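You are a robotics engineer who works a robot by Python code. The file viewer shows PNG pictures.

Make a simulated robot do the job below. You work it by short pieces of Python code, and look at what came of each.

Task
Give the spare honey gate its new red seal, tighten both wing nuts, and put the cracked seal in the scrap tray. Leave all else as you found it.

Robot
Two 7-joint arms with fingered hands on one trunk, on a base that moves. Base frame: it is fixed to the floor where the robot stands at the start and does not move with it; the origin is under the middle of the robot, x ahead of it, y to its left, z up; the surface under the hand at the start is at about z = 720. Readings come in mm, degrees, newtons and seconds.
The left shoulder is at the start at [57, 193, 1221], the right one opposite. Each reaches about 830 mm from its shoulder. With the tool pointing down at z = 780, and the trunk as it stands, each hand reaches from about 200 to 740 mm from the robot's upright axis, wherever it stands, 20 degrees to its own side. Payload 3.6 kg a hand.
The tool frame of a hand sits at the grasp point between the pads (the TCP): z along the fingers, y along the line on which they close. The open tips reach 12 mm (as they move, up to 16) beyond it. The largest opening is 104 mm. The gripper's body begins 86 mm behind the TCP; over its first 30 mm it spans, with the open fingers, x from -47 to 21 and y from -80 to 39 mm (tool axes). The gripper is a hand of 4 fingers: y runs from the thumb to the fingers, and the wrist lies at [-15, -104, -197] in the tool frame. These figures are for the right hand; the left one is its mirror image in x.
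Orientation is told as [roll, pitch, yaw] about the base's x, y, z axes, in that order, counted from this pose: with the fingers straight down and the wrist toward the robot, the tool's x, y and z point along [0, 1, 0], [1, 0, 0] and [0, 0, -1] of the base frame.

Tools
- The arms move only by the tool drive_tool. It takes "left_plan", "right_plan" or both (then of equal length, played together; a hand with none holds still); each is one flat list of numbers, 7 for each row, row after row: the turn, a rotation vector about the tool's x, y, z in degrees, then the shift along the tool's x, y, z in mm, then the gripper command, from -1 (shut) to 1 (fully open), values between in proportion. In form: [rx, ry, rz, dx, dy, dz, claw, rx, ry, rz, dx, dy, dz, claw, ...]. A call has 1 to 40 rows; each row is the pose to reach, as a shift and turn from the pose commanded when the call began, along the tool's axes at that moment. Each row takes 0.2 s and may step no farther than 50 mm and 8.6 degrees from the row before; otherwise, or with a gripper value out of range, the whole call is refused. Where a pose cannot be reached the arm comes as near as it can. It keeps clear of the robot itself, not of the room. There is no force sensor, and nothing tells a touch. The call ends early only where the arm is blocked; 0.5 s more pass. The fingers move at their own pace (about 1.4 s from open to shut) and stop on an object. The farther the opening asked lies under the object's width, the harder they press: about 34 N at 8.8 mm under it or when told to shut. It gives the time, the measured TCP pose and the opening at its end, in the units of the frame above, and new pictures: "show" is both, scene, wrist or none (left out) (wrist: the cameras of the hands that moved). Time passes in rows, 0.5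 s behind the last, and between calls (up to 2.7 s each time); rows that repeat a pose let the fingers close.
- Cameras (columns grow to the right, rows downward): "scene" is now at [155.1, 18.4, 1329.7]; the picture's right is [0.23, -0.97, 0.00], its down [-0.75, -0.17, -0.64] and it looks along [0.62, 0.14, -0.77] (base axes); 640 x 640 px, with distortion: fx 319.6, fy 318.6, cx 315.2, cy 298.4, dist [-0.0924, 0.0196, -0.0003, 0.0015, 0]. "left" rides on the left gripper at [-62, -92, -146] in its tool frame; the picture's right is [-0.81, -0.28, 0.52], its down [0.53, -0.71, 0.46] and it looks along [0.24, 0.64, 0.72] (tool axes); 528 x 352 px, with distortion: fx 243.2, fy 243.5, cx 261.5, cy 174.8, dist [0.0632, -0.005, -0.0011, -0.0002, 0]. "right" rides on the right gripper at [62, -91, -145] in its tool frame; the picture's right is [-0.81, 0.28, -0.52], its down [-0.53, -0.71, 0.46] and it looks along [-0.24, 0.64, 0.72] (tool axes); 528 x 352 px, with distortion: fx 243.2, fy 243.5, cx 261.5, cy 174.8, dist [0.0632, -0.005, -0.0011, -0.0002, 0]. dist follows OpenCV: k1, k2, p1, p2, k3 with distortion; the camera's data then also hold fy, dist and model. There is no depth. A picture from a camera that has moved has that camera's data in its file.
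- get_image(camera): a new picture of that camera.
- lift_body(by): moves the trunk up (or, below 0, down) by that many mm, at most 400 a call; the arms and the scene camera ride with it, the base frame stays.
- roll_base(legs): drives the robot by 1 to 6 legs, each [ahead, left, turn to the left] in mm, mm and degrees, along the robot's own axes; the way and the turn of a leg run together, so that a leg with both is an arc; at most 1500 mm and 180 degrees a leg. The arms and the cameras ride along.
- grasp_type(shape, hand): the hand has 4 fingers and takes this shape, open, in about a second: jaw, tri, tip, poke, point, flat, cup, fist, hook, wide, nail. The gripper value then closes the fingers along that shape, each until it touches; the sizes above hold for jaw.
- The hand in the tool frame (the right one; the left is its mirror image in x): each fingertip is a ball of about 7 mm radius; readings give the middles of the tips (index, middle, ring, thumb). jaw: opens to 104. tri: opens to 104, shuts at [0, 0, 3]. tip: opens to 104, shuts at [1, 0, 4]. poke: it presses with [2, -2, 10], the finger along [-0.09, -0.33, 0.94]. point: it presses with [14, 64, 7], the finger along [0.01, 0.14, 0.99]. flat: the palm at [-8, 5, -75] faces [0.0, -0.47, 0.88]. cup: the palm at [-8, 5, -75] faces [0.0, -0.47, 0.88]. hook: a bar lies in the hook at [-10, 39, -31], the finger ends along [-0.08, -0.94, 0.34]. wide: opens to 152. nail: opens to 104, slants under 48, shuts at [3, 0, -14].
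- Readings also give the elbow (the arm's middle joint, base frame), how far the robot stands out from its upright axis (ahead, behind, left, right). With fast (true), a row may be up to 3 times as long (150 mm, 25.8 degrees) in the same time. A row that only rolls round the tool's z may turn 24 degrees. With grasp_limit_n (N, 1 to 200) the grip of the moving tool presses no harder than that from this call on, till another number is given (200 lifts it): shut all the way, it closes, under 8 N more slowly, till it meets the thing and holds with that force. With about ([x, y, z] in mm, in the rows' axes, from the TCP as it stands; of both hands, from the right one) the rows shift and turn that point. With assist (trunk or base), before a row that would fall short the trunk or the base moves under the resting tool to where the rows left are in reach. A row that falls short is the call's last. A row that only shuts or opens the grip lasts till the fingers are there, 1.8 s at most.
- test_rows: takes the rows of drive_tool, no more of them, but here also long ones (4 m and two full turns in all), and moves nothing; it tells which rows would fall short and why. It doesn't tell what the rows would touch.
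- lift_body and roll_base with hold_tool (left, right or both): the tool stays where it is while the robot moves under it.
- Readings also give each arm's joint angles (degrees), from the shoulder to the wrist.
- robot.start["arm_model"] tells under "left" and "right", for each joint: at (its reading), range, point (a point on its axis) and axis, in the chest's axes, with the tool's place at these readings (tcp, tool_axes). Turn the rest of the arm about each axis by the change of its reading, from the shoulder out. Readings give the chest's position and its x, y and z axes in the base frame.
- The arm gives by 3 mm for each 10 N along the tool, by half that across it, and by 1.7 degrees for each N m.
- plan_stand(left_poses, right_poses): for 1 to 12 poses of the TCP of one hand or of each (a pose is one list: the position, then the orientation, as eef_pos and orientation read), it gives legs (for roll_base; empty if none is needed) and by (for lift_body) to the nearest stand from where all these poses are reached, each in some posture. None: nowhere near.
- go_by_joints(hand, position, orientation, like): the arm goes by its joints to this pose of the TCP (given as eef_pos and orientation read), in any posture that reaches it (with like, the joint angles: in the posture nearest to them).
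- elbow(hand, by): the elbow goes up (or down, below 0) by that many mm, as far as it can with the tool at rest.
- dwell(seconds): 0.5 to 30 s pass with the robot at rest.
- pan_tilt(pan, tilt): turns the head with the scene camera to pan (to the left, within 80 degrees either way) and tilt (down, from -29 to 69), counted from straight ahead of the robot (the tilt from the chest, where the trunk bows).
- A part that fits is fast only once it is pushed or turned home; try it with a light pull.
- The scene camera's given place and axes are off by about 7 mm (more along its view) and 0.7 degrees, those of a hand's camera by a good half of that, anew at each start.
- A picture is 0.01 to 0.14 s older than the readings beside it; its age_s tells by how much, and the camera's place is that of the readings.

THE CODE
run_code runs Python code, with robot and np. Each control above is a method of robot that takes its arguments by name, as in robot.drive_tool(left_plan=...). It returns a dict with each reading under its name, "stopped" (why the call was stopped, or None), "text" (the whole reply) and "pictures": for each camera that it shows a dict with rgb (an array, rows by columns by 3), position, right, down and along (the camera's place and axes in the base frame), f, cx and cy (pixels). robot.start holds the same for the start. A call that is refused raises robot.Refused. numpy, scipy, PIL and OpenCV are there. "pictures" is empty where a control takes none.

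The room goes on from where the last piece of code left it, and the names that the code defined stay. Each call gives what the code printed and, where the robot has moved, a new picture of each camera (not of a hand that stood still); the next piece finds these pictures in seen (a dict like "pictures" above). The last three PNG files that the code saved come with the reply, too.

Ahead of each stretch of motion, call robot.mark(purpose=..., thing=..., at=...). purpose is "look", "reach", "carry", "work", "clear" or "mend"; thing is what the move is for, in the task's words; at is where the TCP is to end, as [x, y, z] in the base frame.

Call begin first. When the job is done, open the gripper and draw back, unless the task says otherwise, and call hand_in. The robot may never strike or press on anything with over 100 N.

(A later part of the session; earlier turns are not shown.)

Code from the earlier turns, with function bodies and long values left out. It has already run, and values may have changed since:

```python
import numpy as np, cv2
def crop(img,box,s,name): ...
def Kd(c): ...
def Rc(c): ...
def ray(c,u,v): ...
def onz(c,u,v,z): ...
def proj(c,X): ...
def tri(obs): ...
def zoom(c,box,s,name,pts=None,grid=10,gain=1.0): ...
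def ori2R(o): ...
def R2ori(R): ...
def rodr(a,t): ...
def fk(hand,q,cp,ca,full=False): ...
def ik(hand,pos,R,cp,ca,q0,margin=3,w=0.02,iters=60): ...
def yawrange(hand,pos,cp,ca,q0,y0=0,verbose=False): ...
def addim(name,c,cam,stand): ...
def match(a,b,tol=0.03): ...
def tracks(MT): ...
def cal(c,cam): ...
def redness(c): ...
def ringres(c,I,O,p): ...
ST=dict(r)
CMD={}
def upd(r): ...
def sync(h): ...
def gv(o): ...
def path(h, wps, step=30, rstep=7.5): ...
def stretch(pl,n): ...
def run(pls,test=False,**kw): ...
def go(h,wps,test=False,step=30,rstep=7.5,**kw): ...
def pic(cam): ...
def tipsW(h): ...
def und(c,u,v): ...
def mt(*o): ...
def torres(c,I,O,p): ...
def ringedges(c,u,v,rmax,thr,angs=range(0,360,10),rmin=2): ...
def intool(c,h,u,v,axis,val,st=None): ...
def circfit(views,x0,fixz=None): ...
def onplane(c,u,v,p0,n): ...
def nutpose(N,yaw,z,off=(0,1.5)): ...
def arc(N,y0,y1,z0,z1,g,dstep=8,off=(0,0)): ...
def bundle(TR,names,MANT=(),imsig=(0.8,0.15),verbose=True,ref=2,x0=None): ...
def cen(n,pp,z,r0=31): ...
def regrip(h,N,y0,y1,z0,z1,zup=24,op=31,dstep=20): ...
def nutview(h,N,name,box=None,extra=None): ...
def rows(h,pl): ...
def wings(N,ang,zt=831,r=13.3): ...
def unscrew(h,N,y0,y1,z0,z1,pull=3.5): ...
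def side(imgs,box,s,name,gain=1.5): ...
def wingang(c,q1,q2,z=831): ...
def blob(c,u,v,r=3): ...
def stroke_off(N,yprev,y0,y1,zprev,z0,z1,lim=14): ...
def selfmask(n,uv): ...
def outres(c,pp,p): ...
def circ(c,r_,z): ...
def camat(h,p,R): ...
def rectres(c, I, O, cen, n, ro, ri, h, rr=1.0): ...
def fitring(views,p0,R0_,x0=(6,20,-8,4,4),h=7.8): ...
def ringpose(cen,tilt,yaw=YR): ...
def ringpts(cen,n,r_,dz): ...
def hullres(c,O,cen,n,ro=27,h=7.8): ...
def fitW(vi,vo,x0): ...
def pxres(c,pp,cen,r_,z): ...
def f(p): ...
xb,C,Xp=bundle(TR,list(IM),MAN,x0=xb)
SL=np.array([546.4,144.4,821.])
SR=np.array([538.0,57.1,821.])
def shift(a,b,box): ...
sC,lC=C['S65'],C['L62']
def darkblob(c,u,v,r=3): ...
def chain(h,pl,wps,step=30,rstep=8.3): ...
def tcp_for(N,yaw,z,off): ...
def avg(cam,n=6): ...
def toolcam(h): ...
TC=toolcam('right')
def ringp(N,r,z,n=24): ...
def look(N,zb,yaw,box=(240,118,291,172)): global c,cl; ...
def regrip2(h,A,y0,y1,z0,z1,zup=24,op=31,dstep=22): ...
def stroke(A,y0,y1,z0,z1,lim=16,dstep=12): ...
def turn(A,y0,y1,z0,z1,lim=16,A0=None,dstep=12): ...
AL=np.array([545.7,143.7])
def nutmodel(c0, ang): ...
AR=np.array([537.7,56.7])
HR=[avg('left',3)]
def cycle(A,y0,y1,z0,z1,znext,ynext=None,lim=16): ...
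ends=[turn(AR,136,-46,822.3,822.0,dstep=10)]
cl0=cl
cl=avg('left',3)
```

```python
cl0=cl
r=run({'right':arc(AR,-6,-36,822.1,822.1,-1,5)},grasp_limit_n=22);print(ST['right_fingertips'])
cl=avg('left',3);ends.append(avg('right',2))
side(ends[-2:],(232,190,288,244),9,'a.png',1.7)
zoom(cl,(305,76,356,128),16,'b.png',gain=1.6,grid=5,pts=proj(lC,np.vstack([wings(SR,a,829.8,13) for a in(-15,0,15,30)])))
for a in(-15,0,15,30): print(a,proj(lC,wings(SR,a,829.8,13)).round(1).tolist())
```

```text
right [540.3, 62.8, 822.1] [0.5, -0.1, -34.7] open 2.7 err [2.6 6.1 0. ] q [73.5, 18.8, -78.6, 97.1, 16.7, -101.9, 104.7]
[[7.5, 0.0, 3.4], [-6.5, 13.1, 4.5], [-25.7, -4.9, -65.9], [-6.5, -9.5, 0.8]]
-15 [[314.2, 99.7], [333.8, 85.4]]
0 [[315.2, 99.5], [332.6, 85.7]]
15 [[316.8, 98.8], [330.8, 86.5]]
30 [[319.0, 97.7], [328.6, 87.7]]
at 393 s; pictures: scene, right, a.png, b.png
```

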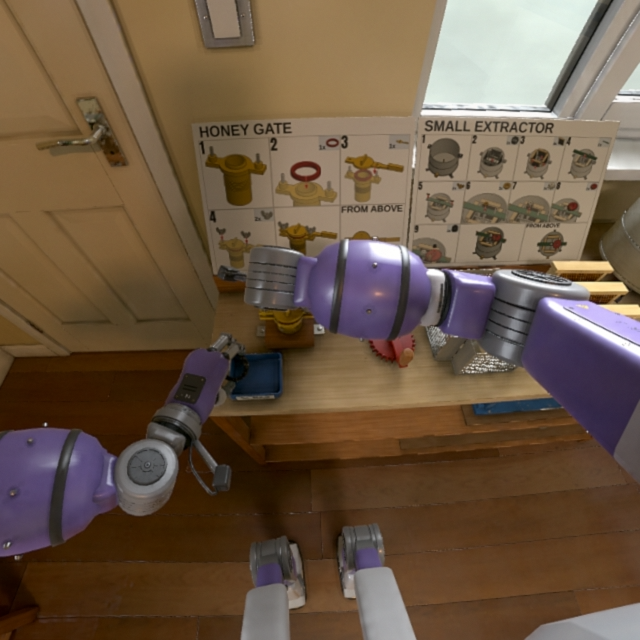

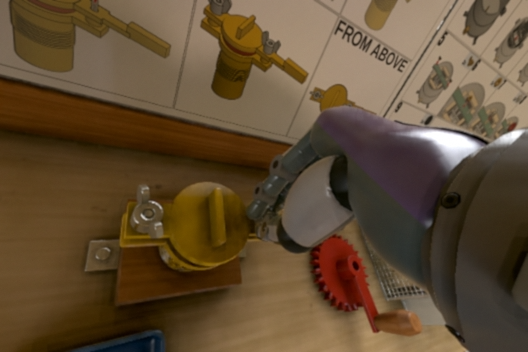

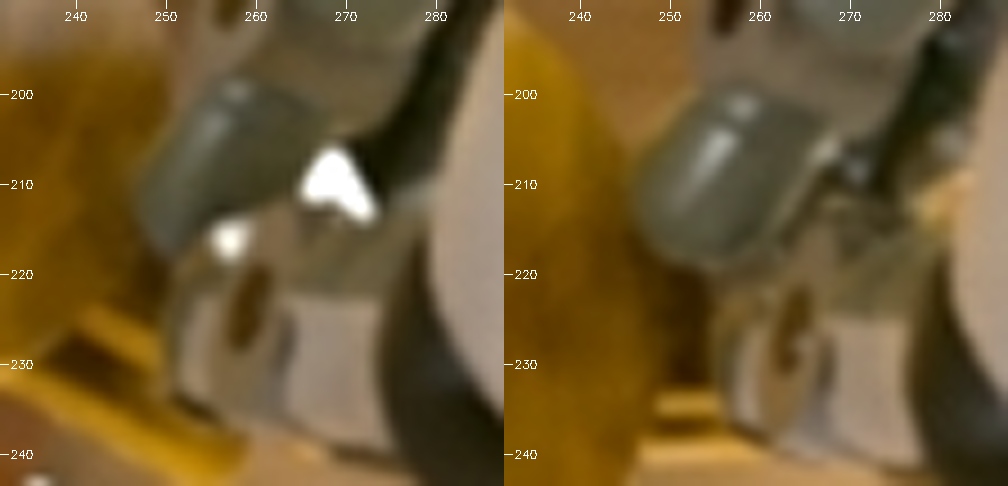

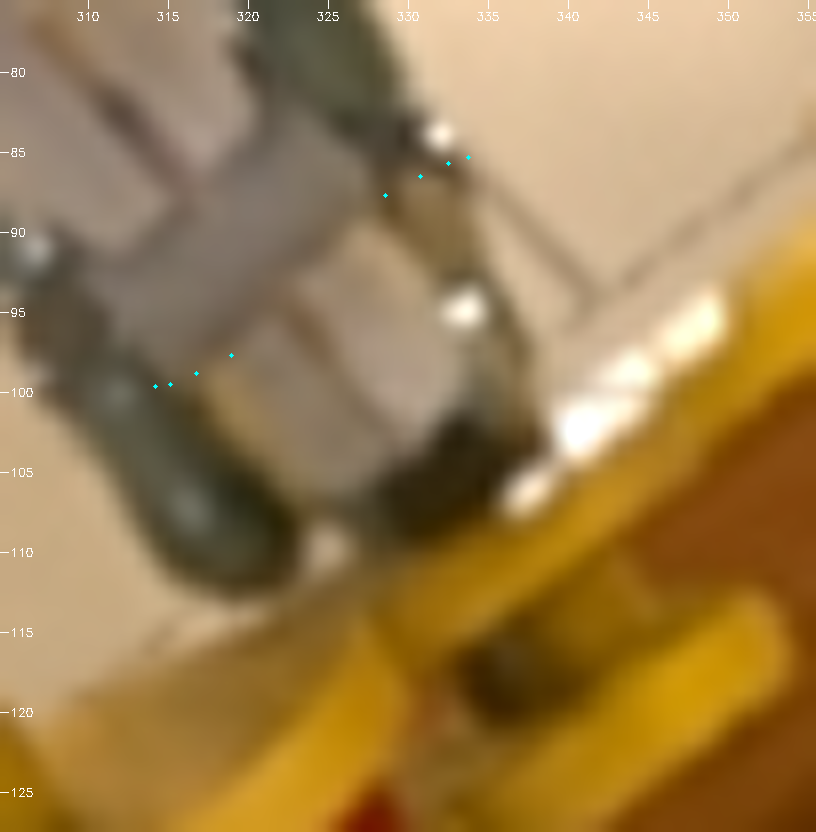

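```python
p,R=CMD['right'];q=p+[0.8,3.5,0]
r=run({'right':[(q,R,gv(14)),(q,R,gv(33))]});print(ST['right_fingertips'])
c=avg('right',3);cl=avg('left',3)
zoom(c,(232,185,300,247),13,'a.png',gain=1.6,grid=5)
zoom(cl,(305,76,356,128),16,'b.png',gain=1.6,grid=5,pts=proj(lC,np.vstack([wings(SR,a,829.8,13) for a in(-15,0,15,30)])))
zoom(c,(110,170,180,250),11,'c.png',gain=1.4,grid=5)
```

```text
right [539.6, 61.0, 820.8] [0.2, 0.1, -36.1] open 34.3 err [ 1.1  0.8 -1.3] q [73.4, 18.1, -78.4, 96.2, 16.8, -102.9, 105.1]
[[8.5, 22.5, 3.9], [-8.7, 24.7, 4.6], [-25.4, -7.4, -56.8], [0.6, -24.0, 3.1]]
at 394 s; pictures: scene, right, a.png, b.png, c.png
```

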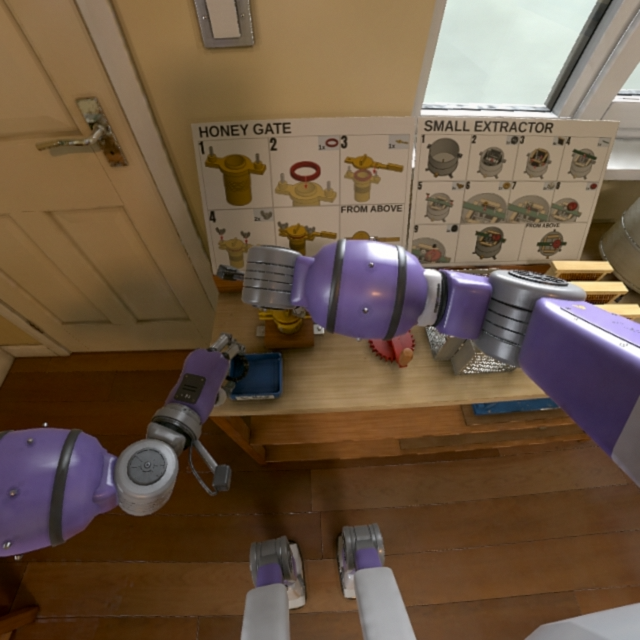

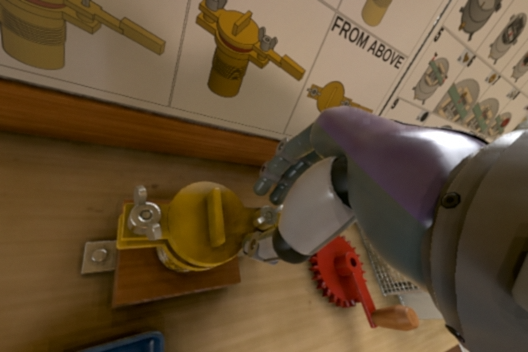

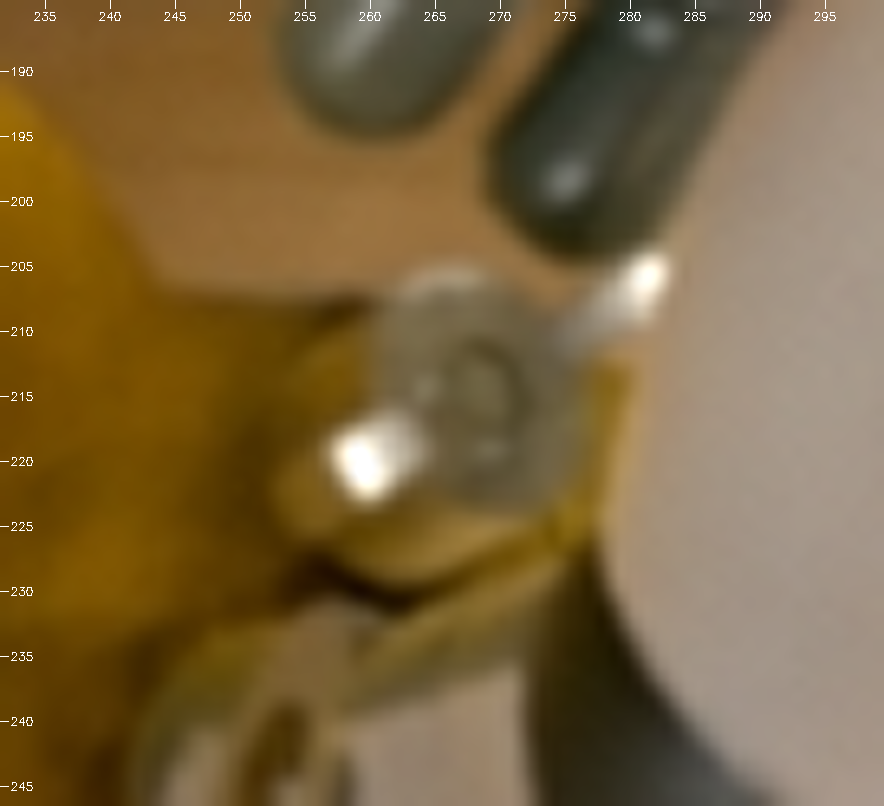

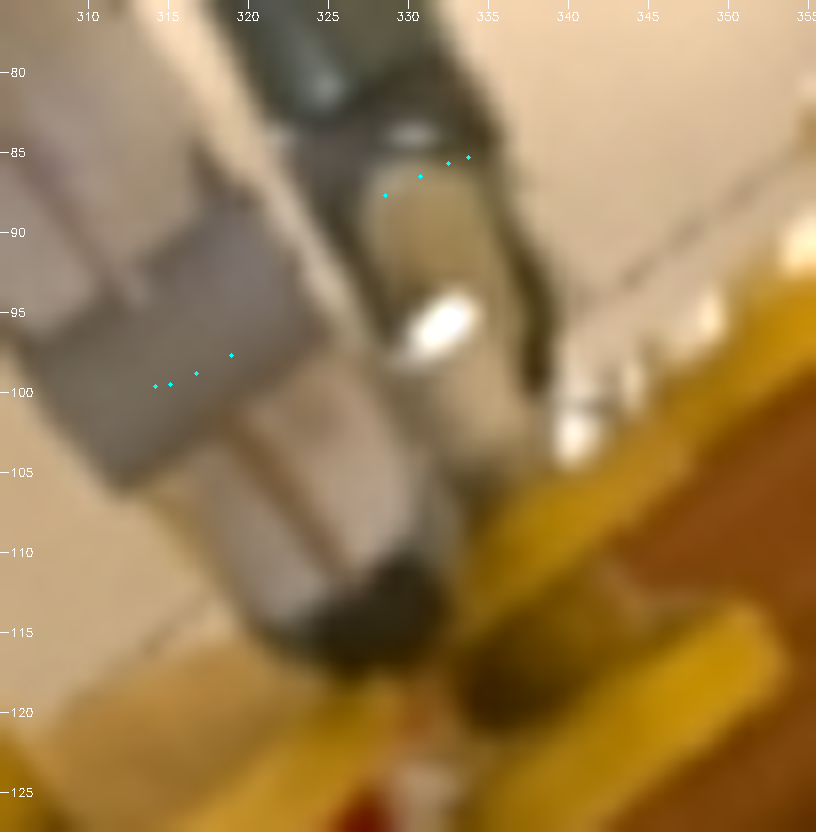

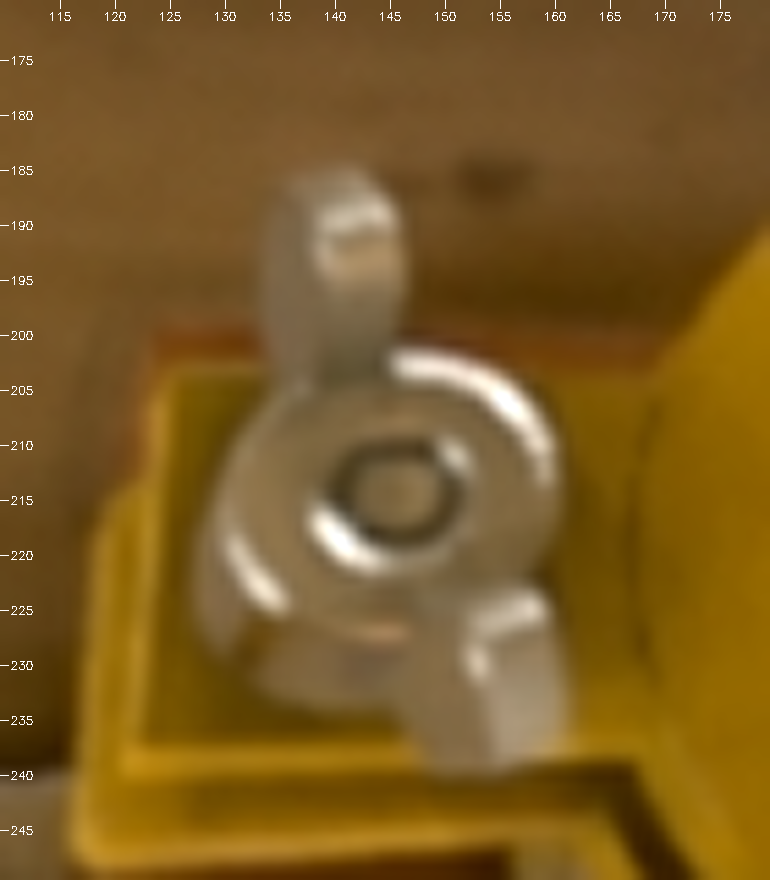

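```python
def wang(q1,q2,zt=-8.5):
    a=onz(TC,*q1,zt);b=onz(TC,*q2,zt);d=CMD['right'][1]@(a-b);return round(np.degrees(np.arctan2(d[1],d[0]))-90,1),((a+b)/2).round(1),np.linalg.norm(d).round(1)
print('right',wang((260.5,219.7),(281,206)),'left',wang((142,190),(156,227)))
print(onz(TC,268,214.7,1.0).round(1))
print(list(C.keys()))
```

```text
right (np.float64(21.6), array([-2.2, -1. , -8.5]), np.float64(24.0)) left (np.float64(-76.4), array([ 70.6, -41.6,  -8.5]), np.float64(23.0))
[-4.5  2.4  1. ]
['S0', 'S1', 'S2', 'R0', 'L0', 'S3', 'R3', 'L3', 'R4', 'S21', 'R21', 'L21', 'L22', 'L25', 'L23', 'L26', 'L57', 'R57', 'S55', 'L52', 'L62', 'R62', 'R66', 'S65', 'R65']
at 394 s; pictures: none, as the robot has not moved
```

```python
A2=np.array([537.7,56.0]);oc=(-4,0.8)
p,R=CMD['right'];g=gv(33)
pl=[]
for k in(1,2,3):
    t_=k/3;o=np.array([-4.4,2.0])*(1-t_)+np.array(oc)*t_;pp,RR=nutpose(A2,-36+25*t_,822.1,o);pl.append((pp,RR,g))
pl+=[(pp,RR,gv(6)),(pp,RR,gv(6))]
r=run({'right':pl},grasp_limit_n=32);print(ST['right_fingertips'])
c=avg('right',3);cl=avg('left',3)
zoom(c,(232,185,300,247),13,'a.png',gain=1.6,grid=5)
zoom(cl,(305,76,356,128),16,'b.png',gain=1.6,grid=5,pts=proj(lC,np.vstack([wings(SR,a,829.8,13) for a in(-15,0,15,30)])))
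```

```text
right [536.9, 63.1, 820.6] [-0.1, -0.2, -11.0] open 9.4 err [-0.8  3.  -1.5] q [76.0, 26.8, -83.4, 104.0, 18.1, -86.2, 89.0]
[[6.8, 1.7, 0.4], [-8.1, 13.6, 3.1], [-25.6, -7.4, -62.4], [-1.0, -6.6, 0.6]]
at 397 s; pictures: scene, right, a.png, b.png
```

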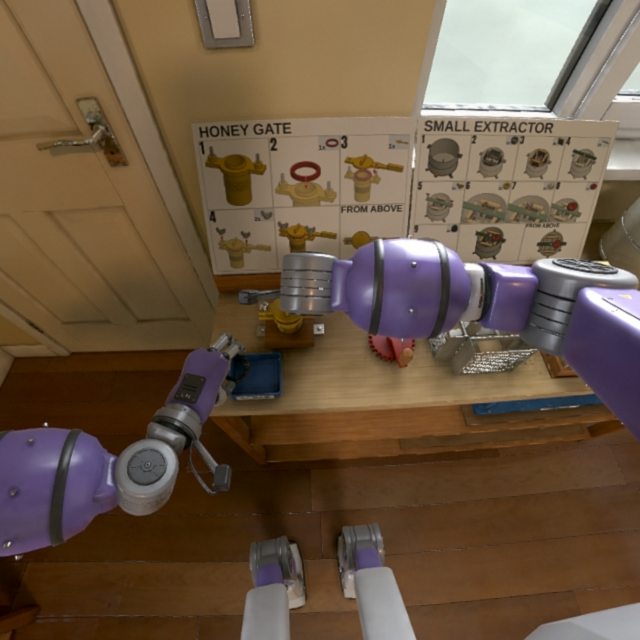

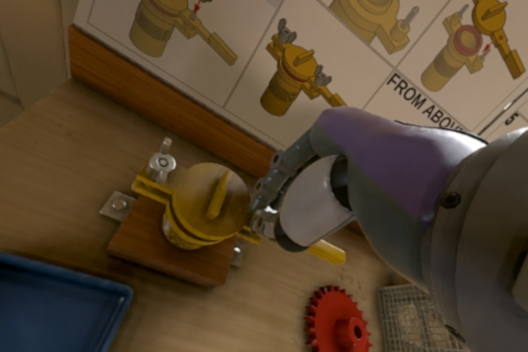

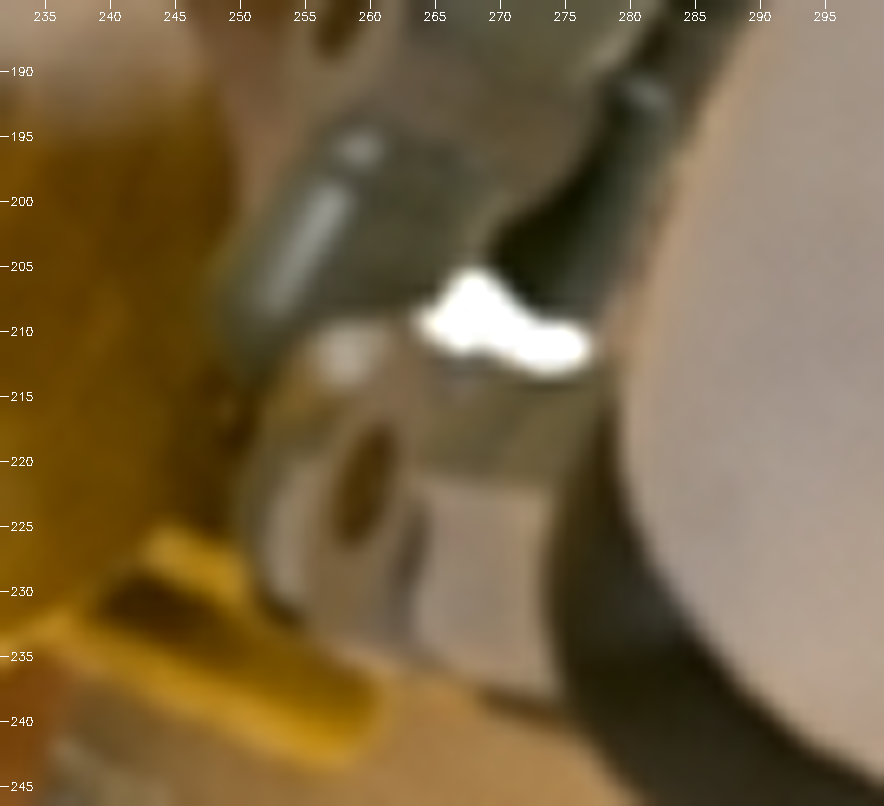

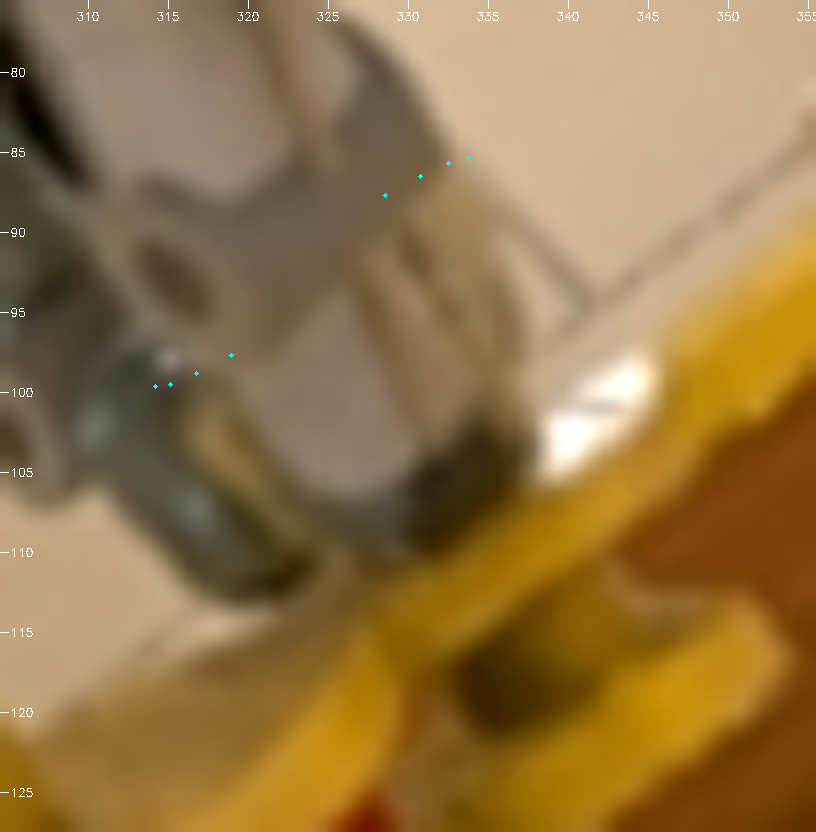

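```python
a=onz(TC,258,211.5,-8.5);print(a.round(1))
Rr=CMD['right'][1]
cen=Rr.T@(np.array([538.5,57.0,820.5])-np.array([537.2,63.0,821.0]));print(cen.round(1))
d=a-cen;print(np.degrees(np.arctan2(-d[1],d[0]))-11)
side([HR[-1],cl],(318,78,346,112),18,'b.png',1.5)
```

```text
[ 8.1 -6.2 -8.5]
[-5.6  2.4  0.5]
21.287513769757396
at 397 s; pictures: b.png
```

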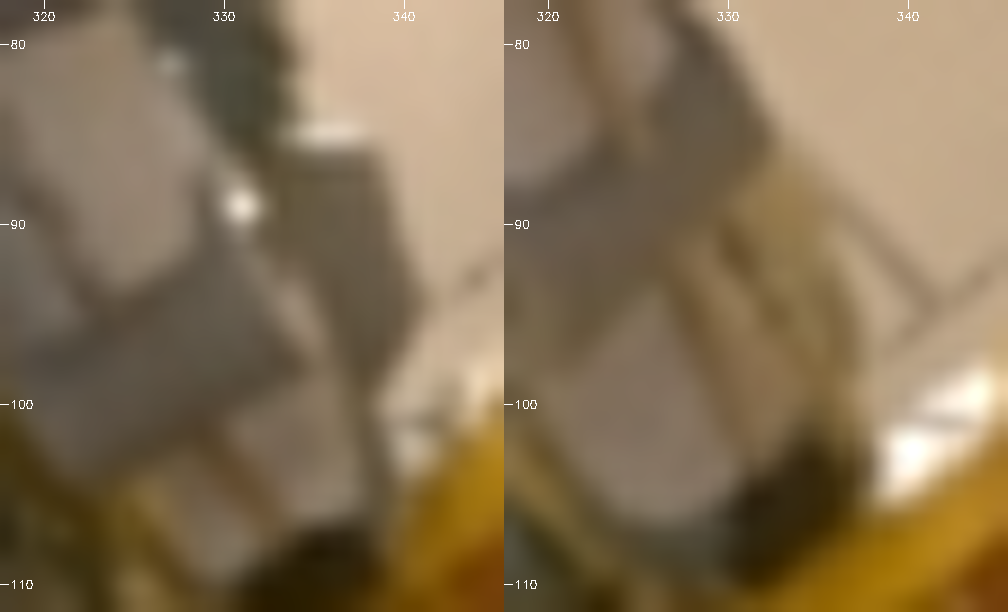

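```python
pl=arc(A2,-11,-25,822.1,822.1,gv(6),3.6,off=(-5,1.2))
r=run({'right':pl},grasp_limit_n=32);print(ST['right_fingertips'])
cg=avg('right',2)
p,R=CMD['right']
r=run({'right':[(p,R,gv(33))]})
c=avg('right',3);cl=avg('left',3)
side([cg,c],(240,190,296,240),10,'a.png',1.6)
zoom(cl,(305,76,356,128),16,'b.png',gain=1.6,grid=5,pts=proj(lC,np.vstack([wings(SR,a,829.8,13) for a in(-15,0,15,30)])))
```

```text
right [538.5, 62.9, 821.5] [0.0, -0.1, -24.8] open 8.1 err [-0.2  1.9 -0.6] q [75.1, 22.0, -81.5, 100.1, 17.8, -95.7, 98.6]
[[7.3, 5.3, 2.1], [-8.4, 12.7, 4.5], [-24.5, -4.2, -65.3], [-2.0, -9.1, 1.8]]
right [538.8, 62.5, 822.0] [0.0, 0.0, -24.8] open 32.0 err [ 0.1  1.5 -0.1] q [75.1, 21.9, -81.5, 100.0, 17.8, -95.8, 98.7]
at 399 s; pictures: scene, right, a.png, b.png
```

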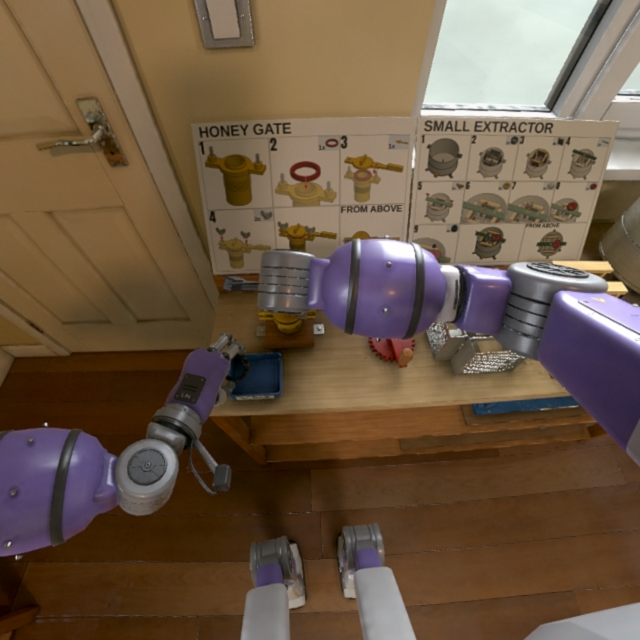

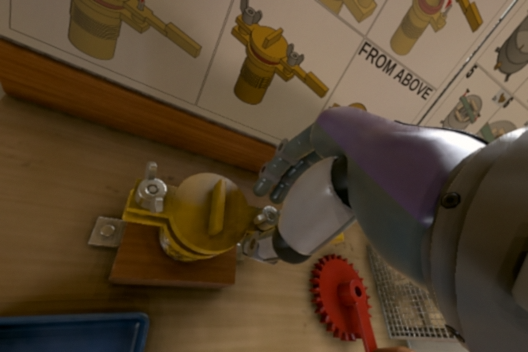

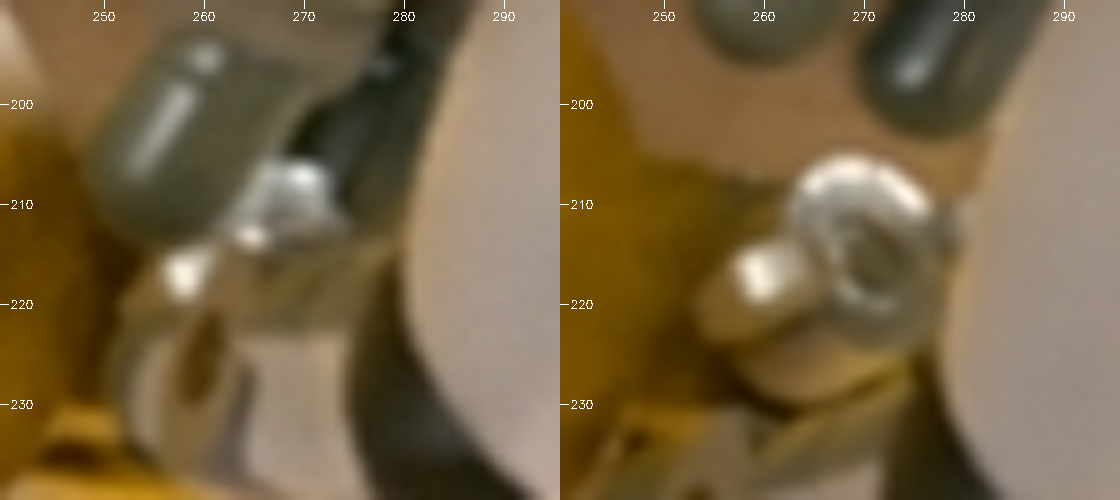

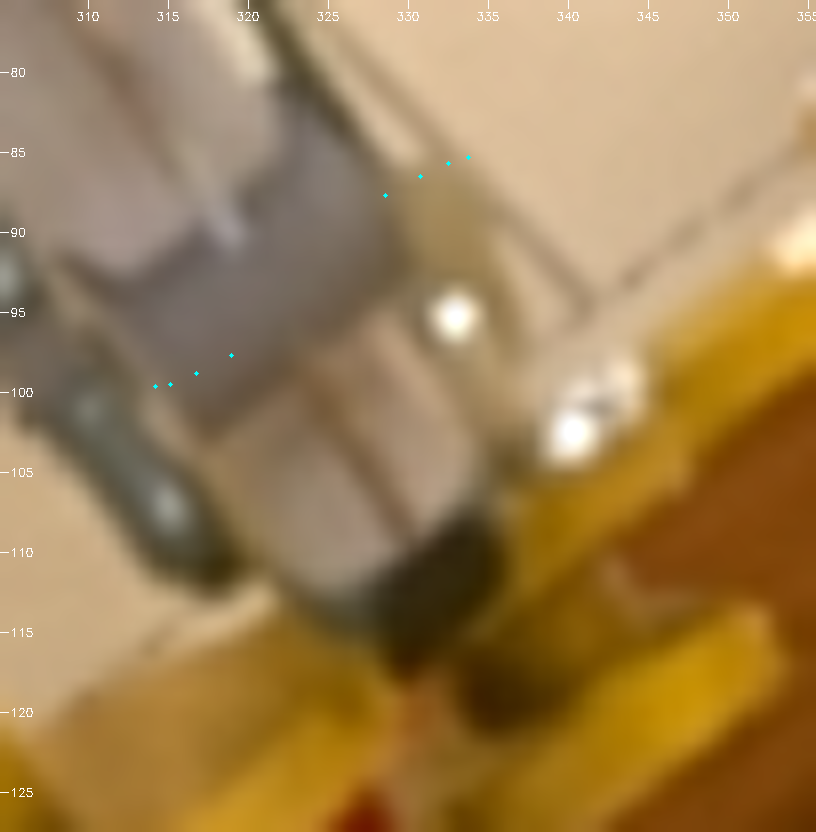

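```python
cen=onz(TC,270,215,1.0);a=onz(TC,260.3,216.7,-8.5);d=a-cen;print(cen.round(1),a.round(1),'now',np.degrees(np.arctan2(-d[1],d[0]))-25)
cen=onz(TC,268,214.7,1.0);a=onz(TC,260.5,219.7,-8.5);d=a-cen;print(cen.round(1),a.round(1),'before',np.degrees(np.arctan2(-d[1],d[0]))-36)
```

```text
[-6.2  3.1  1. ] [ 5.1 -9.  -8.5] now 22.009287689632494
[-4.5  2.4  1. ] [  4.2 -11.1  -8.5] before 21.093117300241083
at 399 s; pictures: none, as the robot has not moved
```

```python
g=gv(32);p,R=CMD['right']
pe,Re=nutpose(AL,69,822.1,(-5,1.5));print(pe)
pl=chain('right',[],[(p+[0,0,14],R,g,15),(p+[0,2,30],[0,0,-17],g,20),([pe[0],pe[1]-2,852],[0,0,65.9],g),(pe+[0,0,16],Re,g,15),(pe+[0,0,5],Re,g,15),(pe,Re,g)])
t=run({'right':pl},test=True);assert 'every row' in t['text']
robot.mark(purpose='reach',thing='left wing nut',at=[541,144,822])
r=run({'right':pl})
c=avg('right',3);cl=avg('left',3);clA=cl
zoom(c,(232,185,300,247),13,'a.png',gain=1.6,grid=5)
zoom(cl,(240,118,291,172),16,'b.png',gain=1.6,grid=5,pts=proj(lC,np.vstack([wings(SL,a,829.8,13) for a in(74,89,104)])))
```

```text
[540.49454594 144.09146911 822.1       ]
every row is in reach
right fingertips at the last pose, as now bent (base frame): [[541.0, 170.0, 817.0], [559.0, 165.0, 817.0], [562.0, 129.0, 877.0], [532.0, 122.0, 818.0]]
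right [541.8, 145.5, 823.7] [0.1, 0.1, 69.3] open 31.1 err [1.3 1.4 1.6] q [90.9, 24.8, -95.2, 85.9, 74.8, -37.7, -7.2]
at 403 s; pictures: scene, right, a.png, b.png
```

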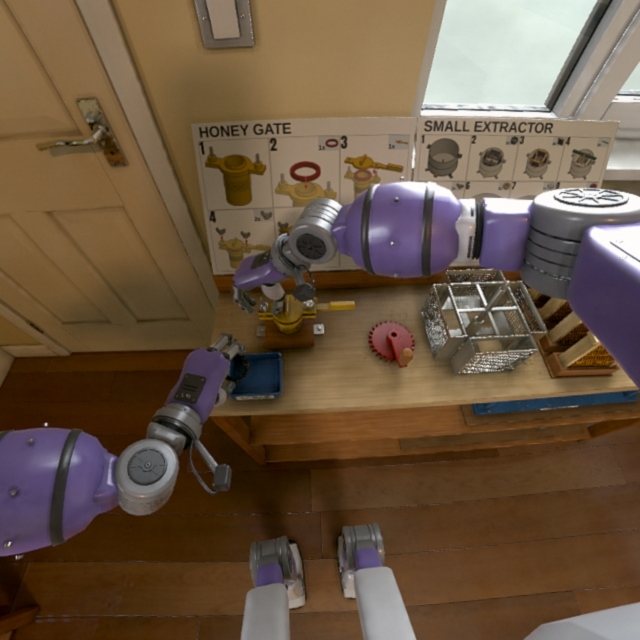

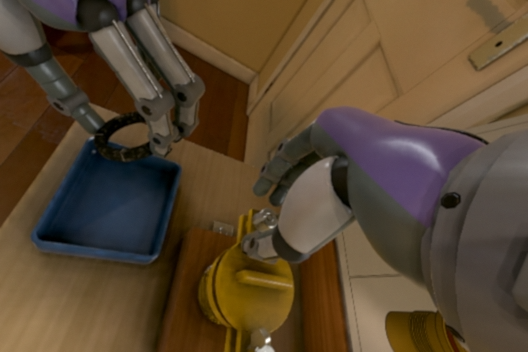

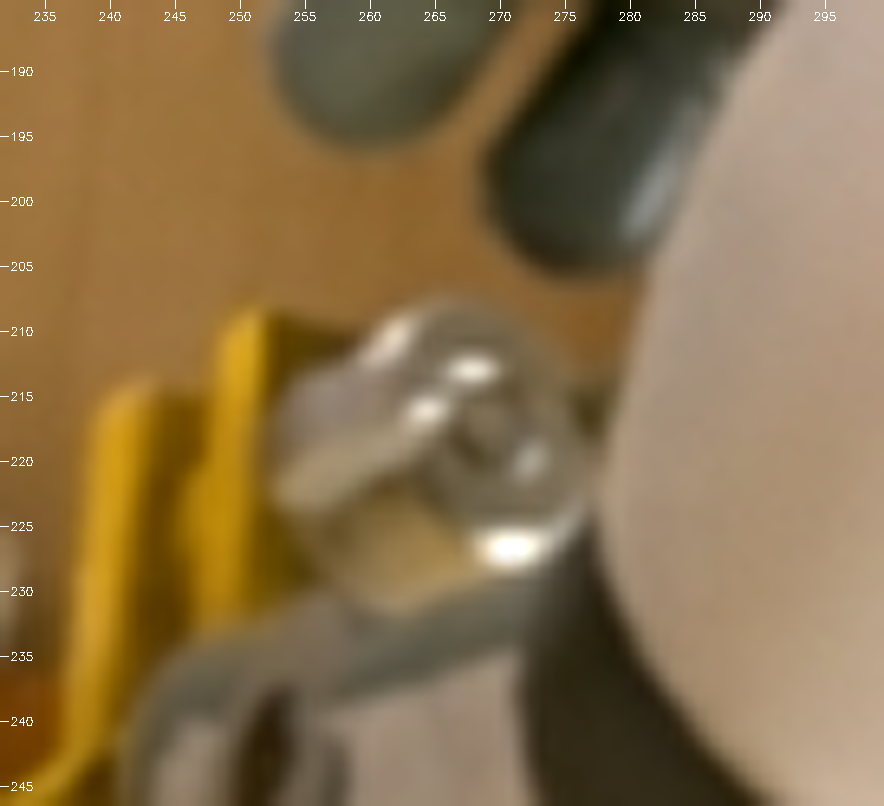

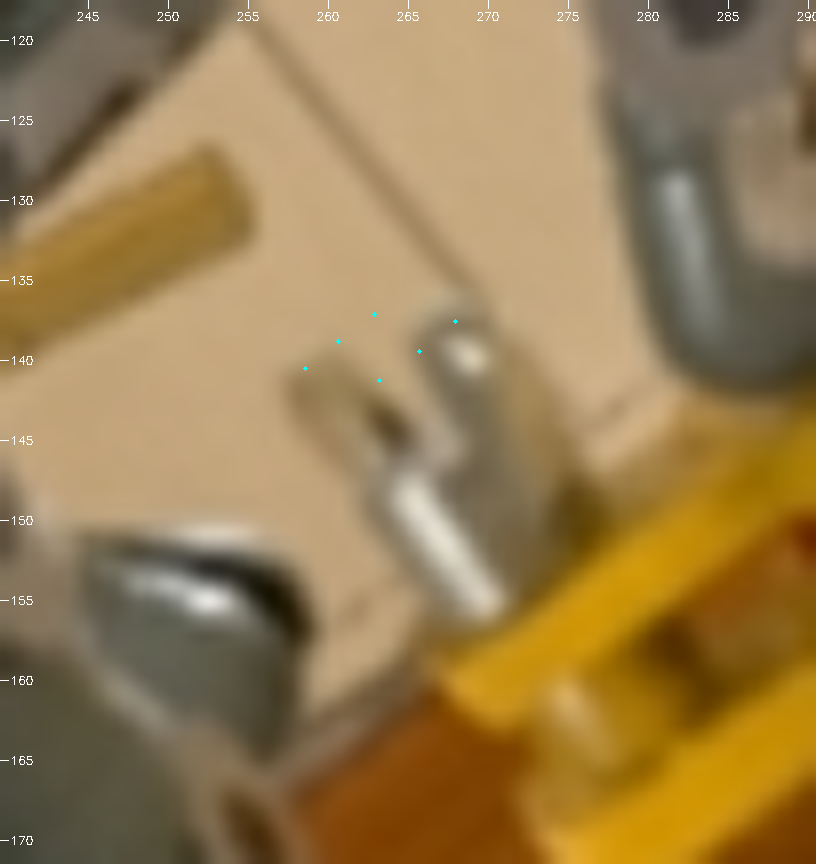

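```python
cen=onz(TC,268,218,1.0);print(cen.round(1))
p,R=CMD['right'];A1=(p+R@np.r_[cen[:2],0])[:2];print(A1)
A1=(A1+AL)/2
robot.mark(purpose='work',thing='left wing nut',at=[541,144,822])
p0,R0=nutpose(A1,69,822.0,(-5,1.5))
pl=[(p0,R0,gv(24)),(p0,R0,gv(6)),(p0,R0,gv(6))]+arc(A1,69,54,822.0,822.0,gv(6),3.8,off=(-5,1.5))
r=run({'right':pl},grasp_limit_n=32);print(ST['right_fingertips'])
c=avg('right',3);cl=avg('left',3)
zoom(c,(232,185,300,247),13,'a.png',gain=1.6,grid=5)
zoom(cl,(240,118,291,172),16,'b.png',gain=1.6,grid=5,pts=proj(lC,np.vstack([wings(SL,a,829.8,13) for a in(74,89,104)])))
```

```text
[-5.3 -0.3  1. ]
[545.34192256 141.92959649]
right [540.5, 144.3, 820.8] [0.0, 0.3, 54.2] open 12.4 err [-0.1 -0.2 -1.2] q [88.4, 25.7, -93.7, 91.8, 53.0, -42.0, 22.7]
[[6.8, 5.3, -0.3], [-9.6, 14.8, 2.1], [-25.6, -4.4, -65.6], [0.7, -7.1, 1.4]]
at 405 s; pictures: scene, right, a.png, b.png
```

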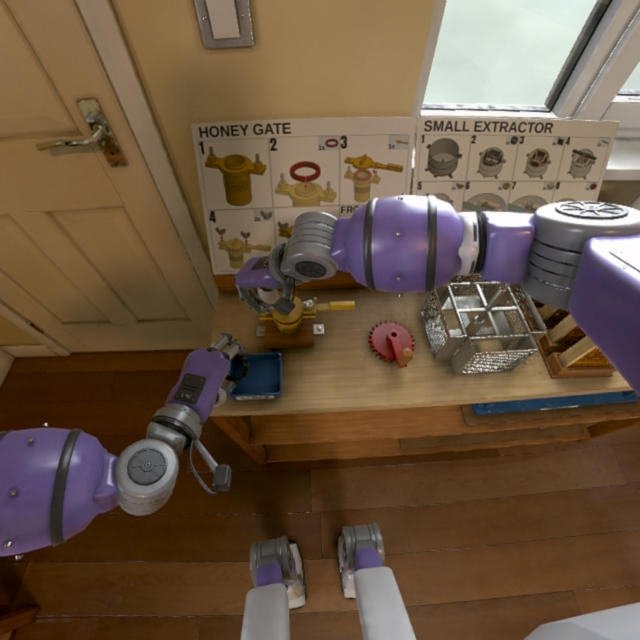

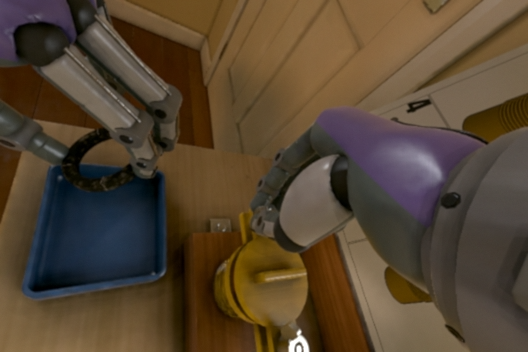

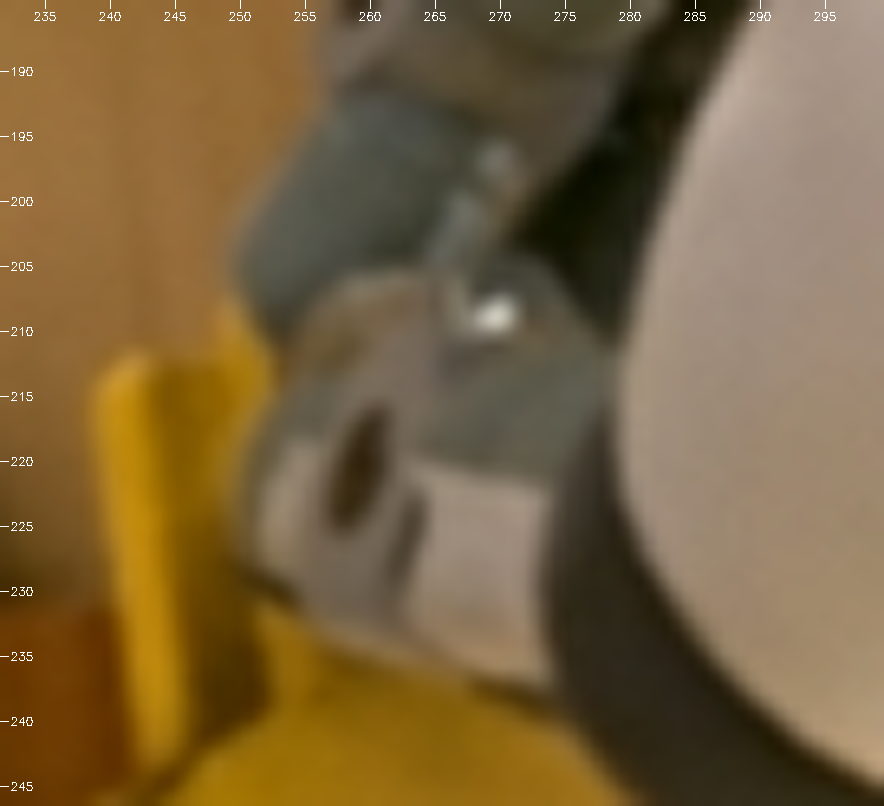

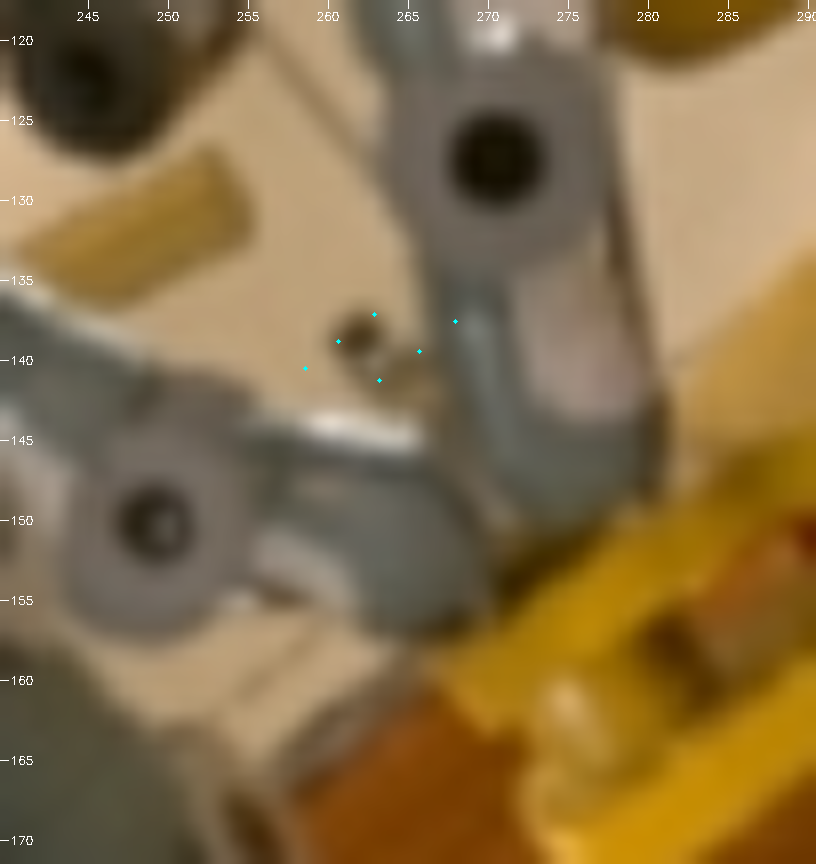

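```python
pl=arc(A1,54,14,822.0,822.0,gv(6),5,off=(-5,1.5))
r=run({'right':pl},grasp_limit_n=32);print(ST['right_fingertips'])
c=avg('right',3);cl=avg('left',3)
zoom(c,(232,185,300,247),13,'a.png',gain=1.6,grid=5)
zoom(cl,(240,118,291,172),16,'b.png',gain=1.6,grid=5,pts=proj(lC,np.vstack([wings(SL,a,829.8,13) for a in(35,50,65,80)])))
```

```text
right [540.3, 148.3, 821.5] [-0.1, -0.1, 14.3] open 12.4 err [-2.6  1.  -0.5] q [78.1, 19.2, -84.8, 96.7, 22.1, -71.6, 69.0]
[[7.3, 3.5, 0.4], [-7.6, 16.5, 2.5], [-25.6, -4.4, -65.6], [-3.9, -7.5, -0.1]]
at 407 s; pictures: scene, right, a.png, b.png
```

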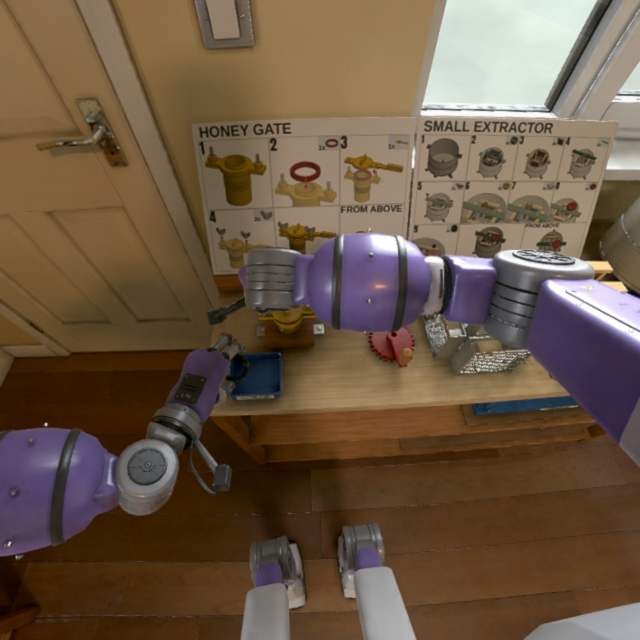

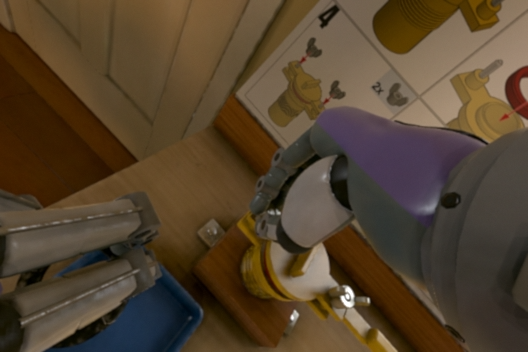

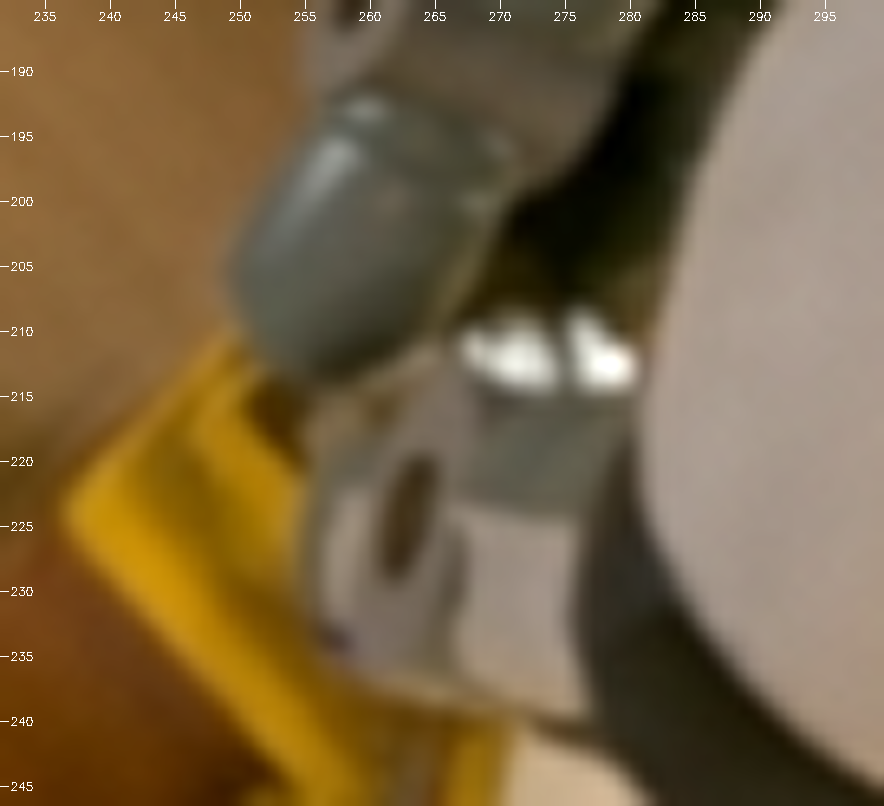

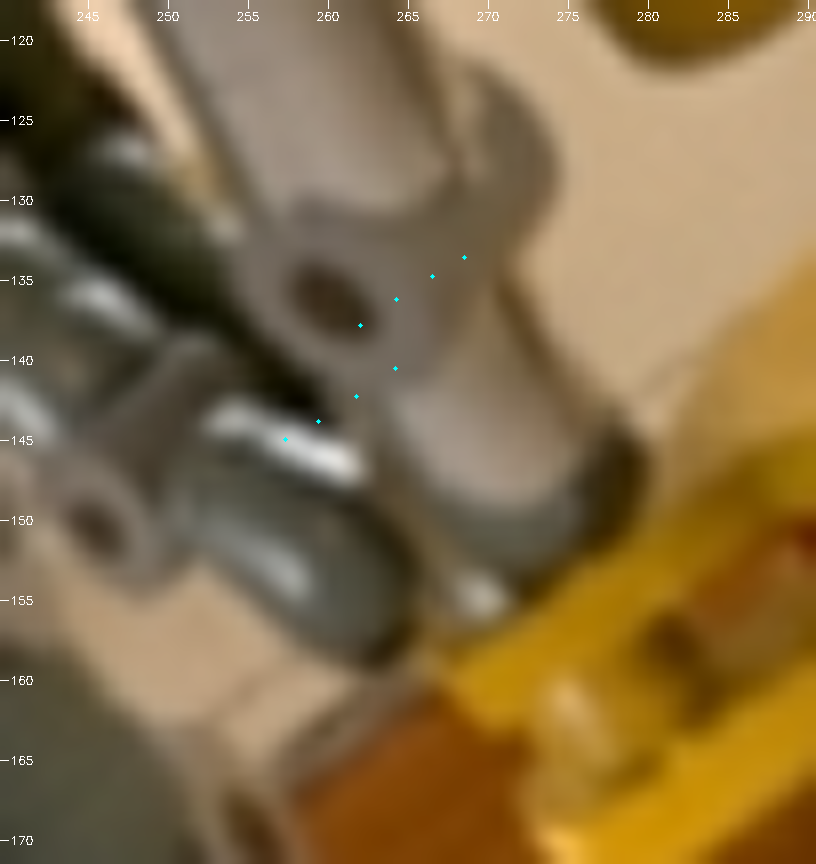

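```python
p,R=CMD['right']
r=run({'right':[(p,R,gv(33))]})
c=avg('right',3);cl=avg('left',3)
zoom(c,(232,185,300,247),13,'a.png',gain=1.6,grid=5)
zoom(cl,(240,118,291,172),16,'b.png',gain=1.6,grid=5,pts=proj(lC,np.vstack([wings(SL,a,829.8,13) for a in(35,50,65,80)])))
```

```text
right [542.8, 148.4, 822.1] [-0.2, -0.2, 13.9] open 35.5 err [-0.1  1.1  0.1] q [78.2, 19.0, -84.7, 96.4, 22.0, -71.7, 69.2]
at 409 s; pictures: scene, right, a.png, b.png
```

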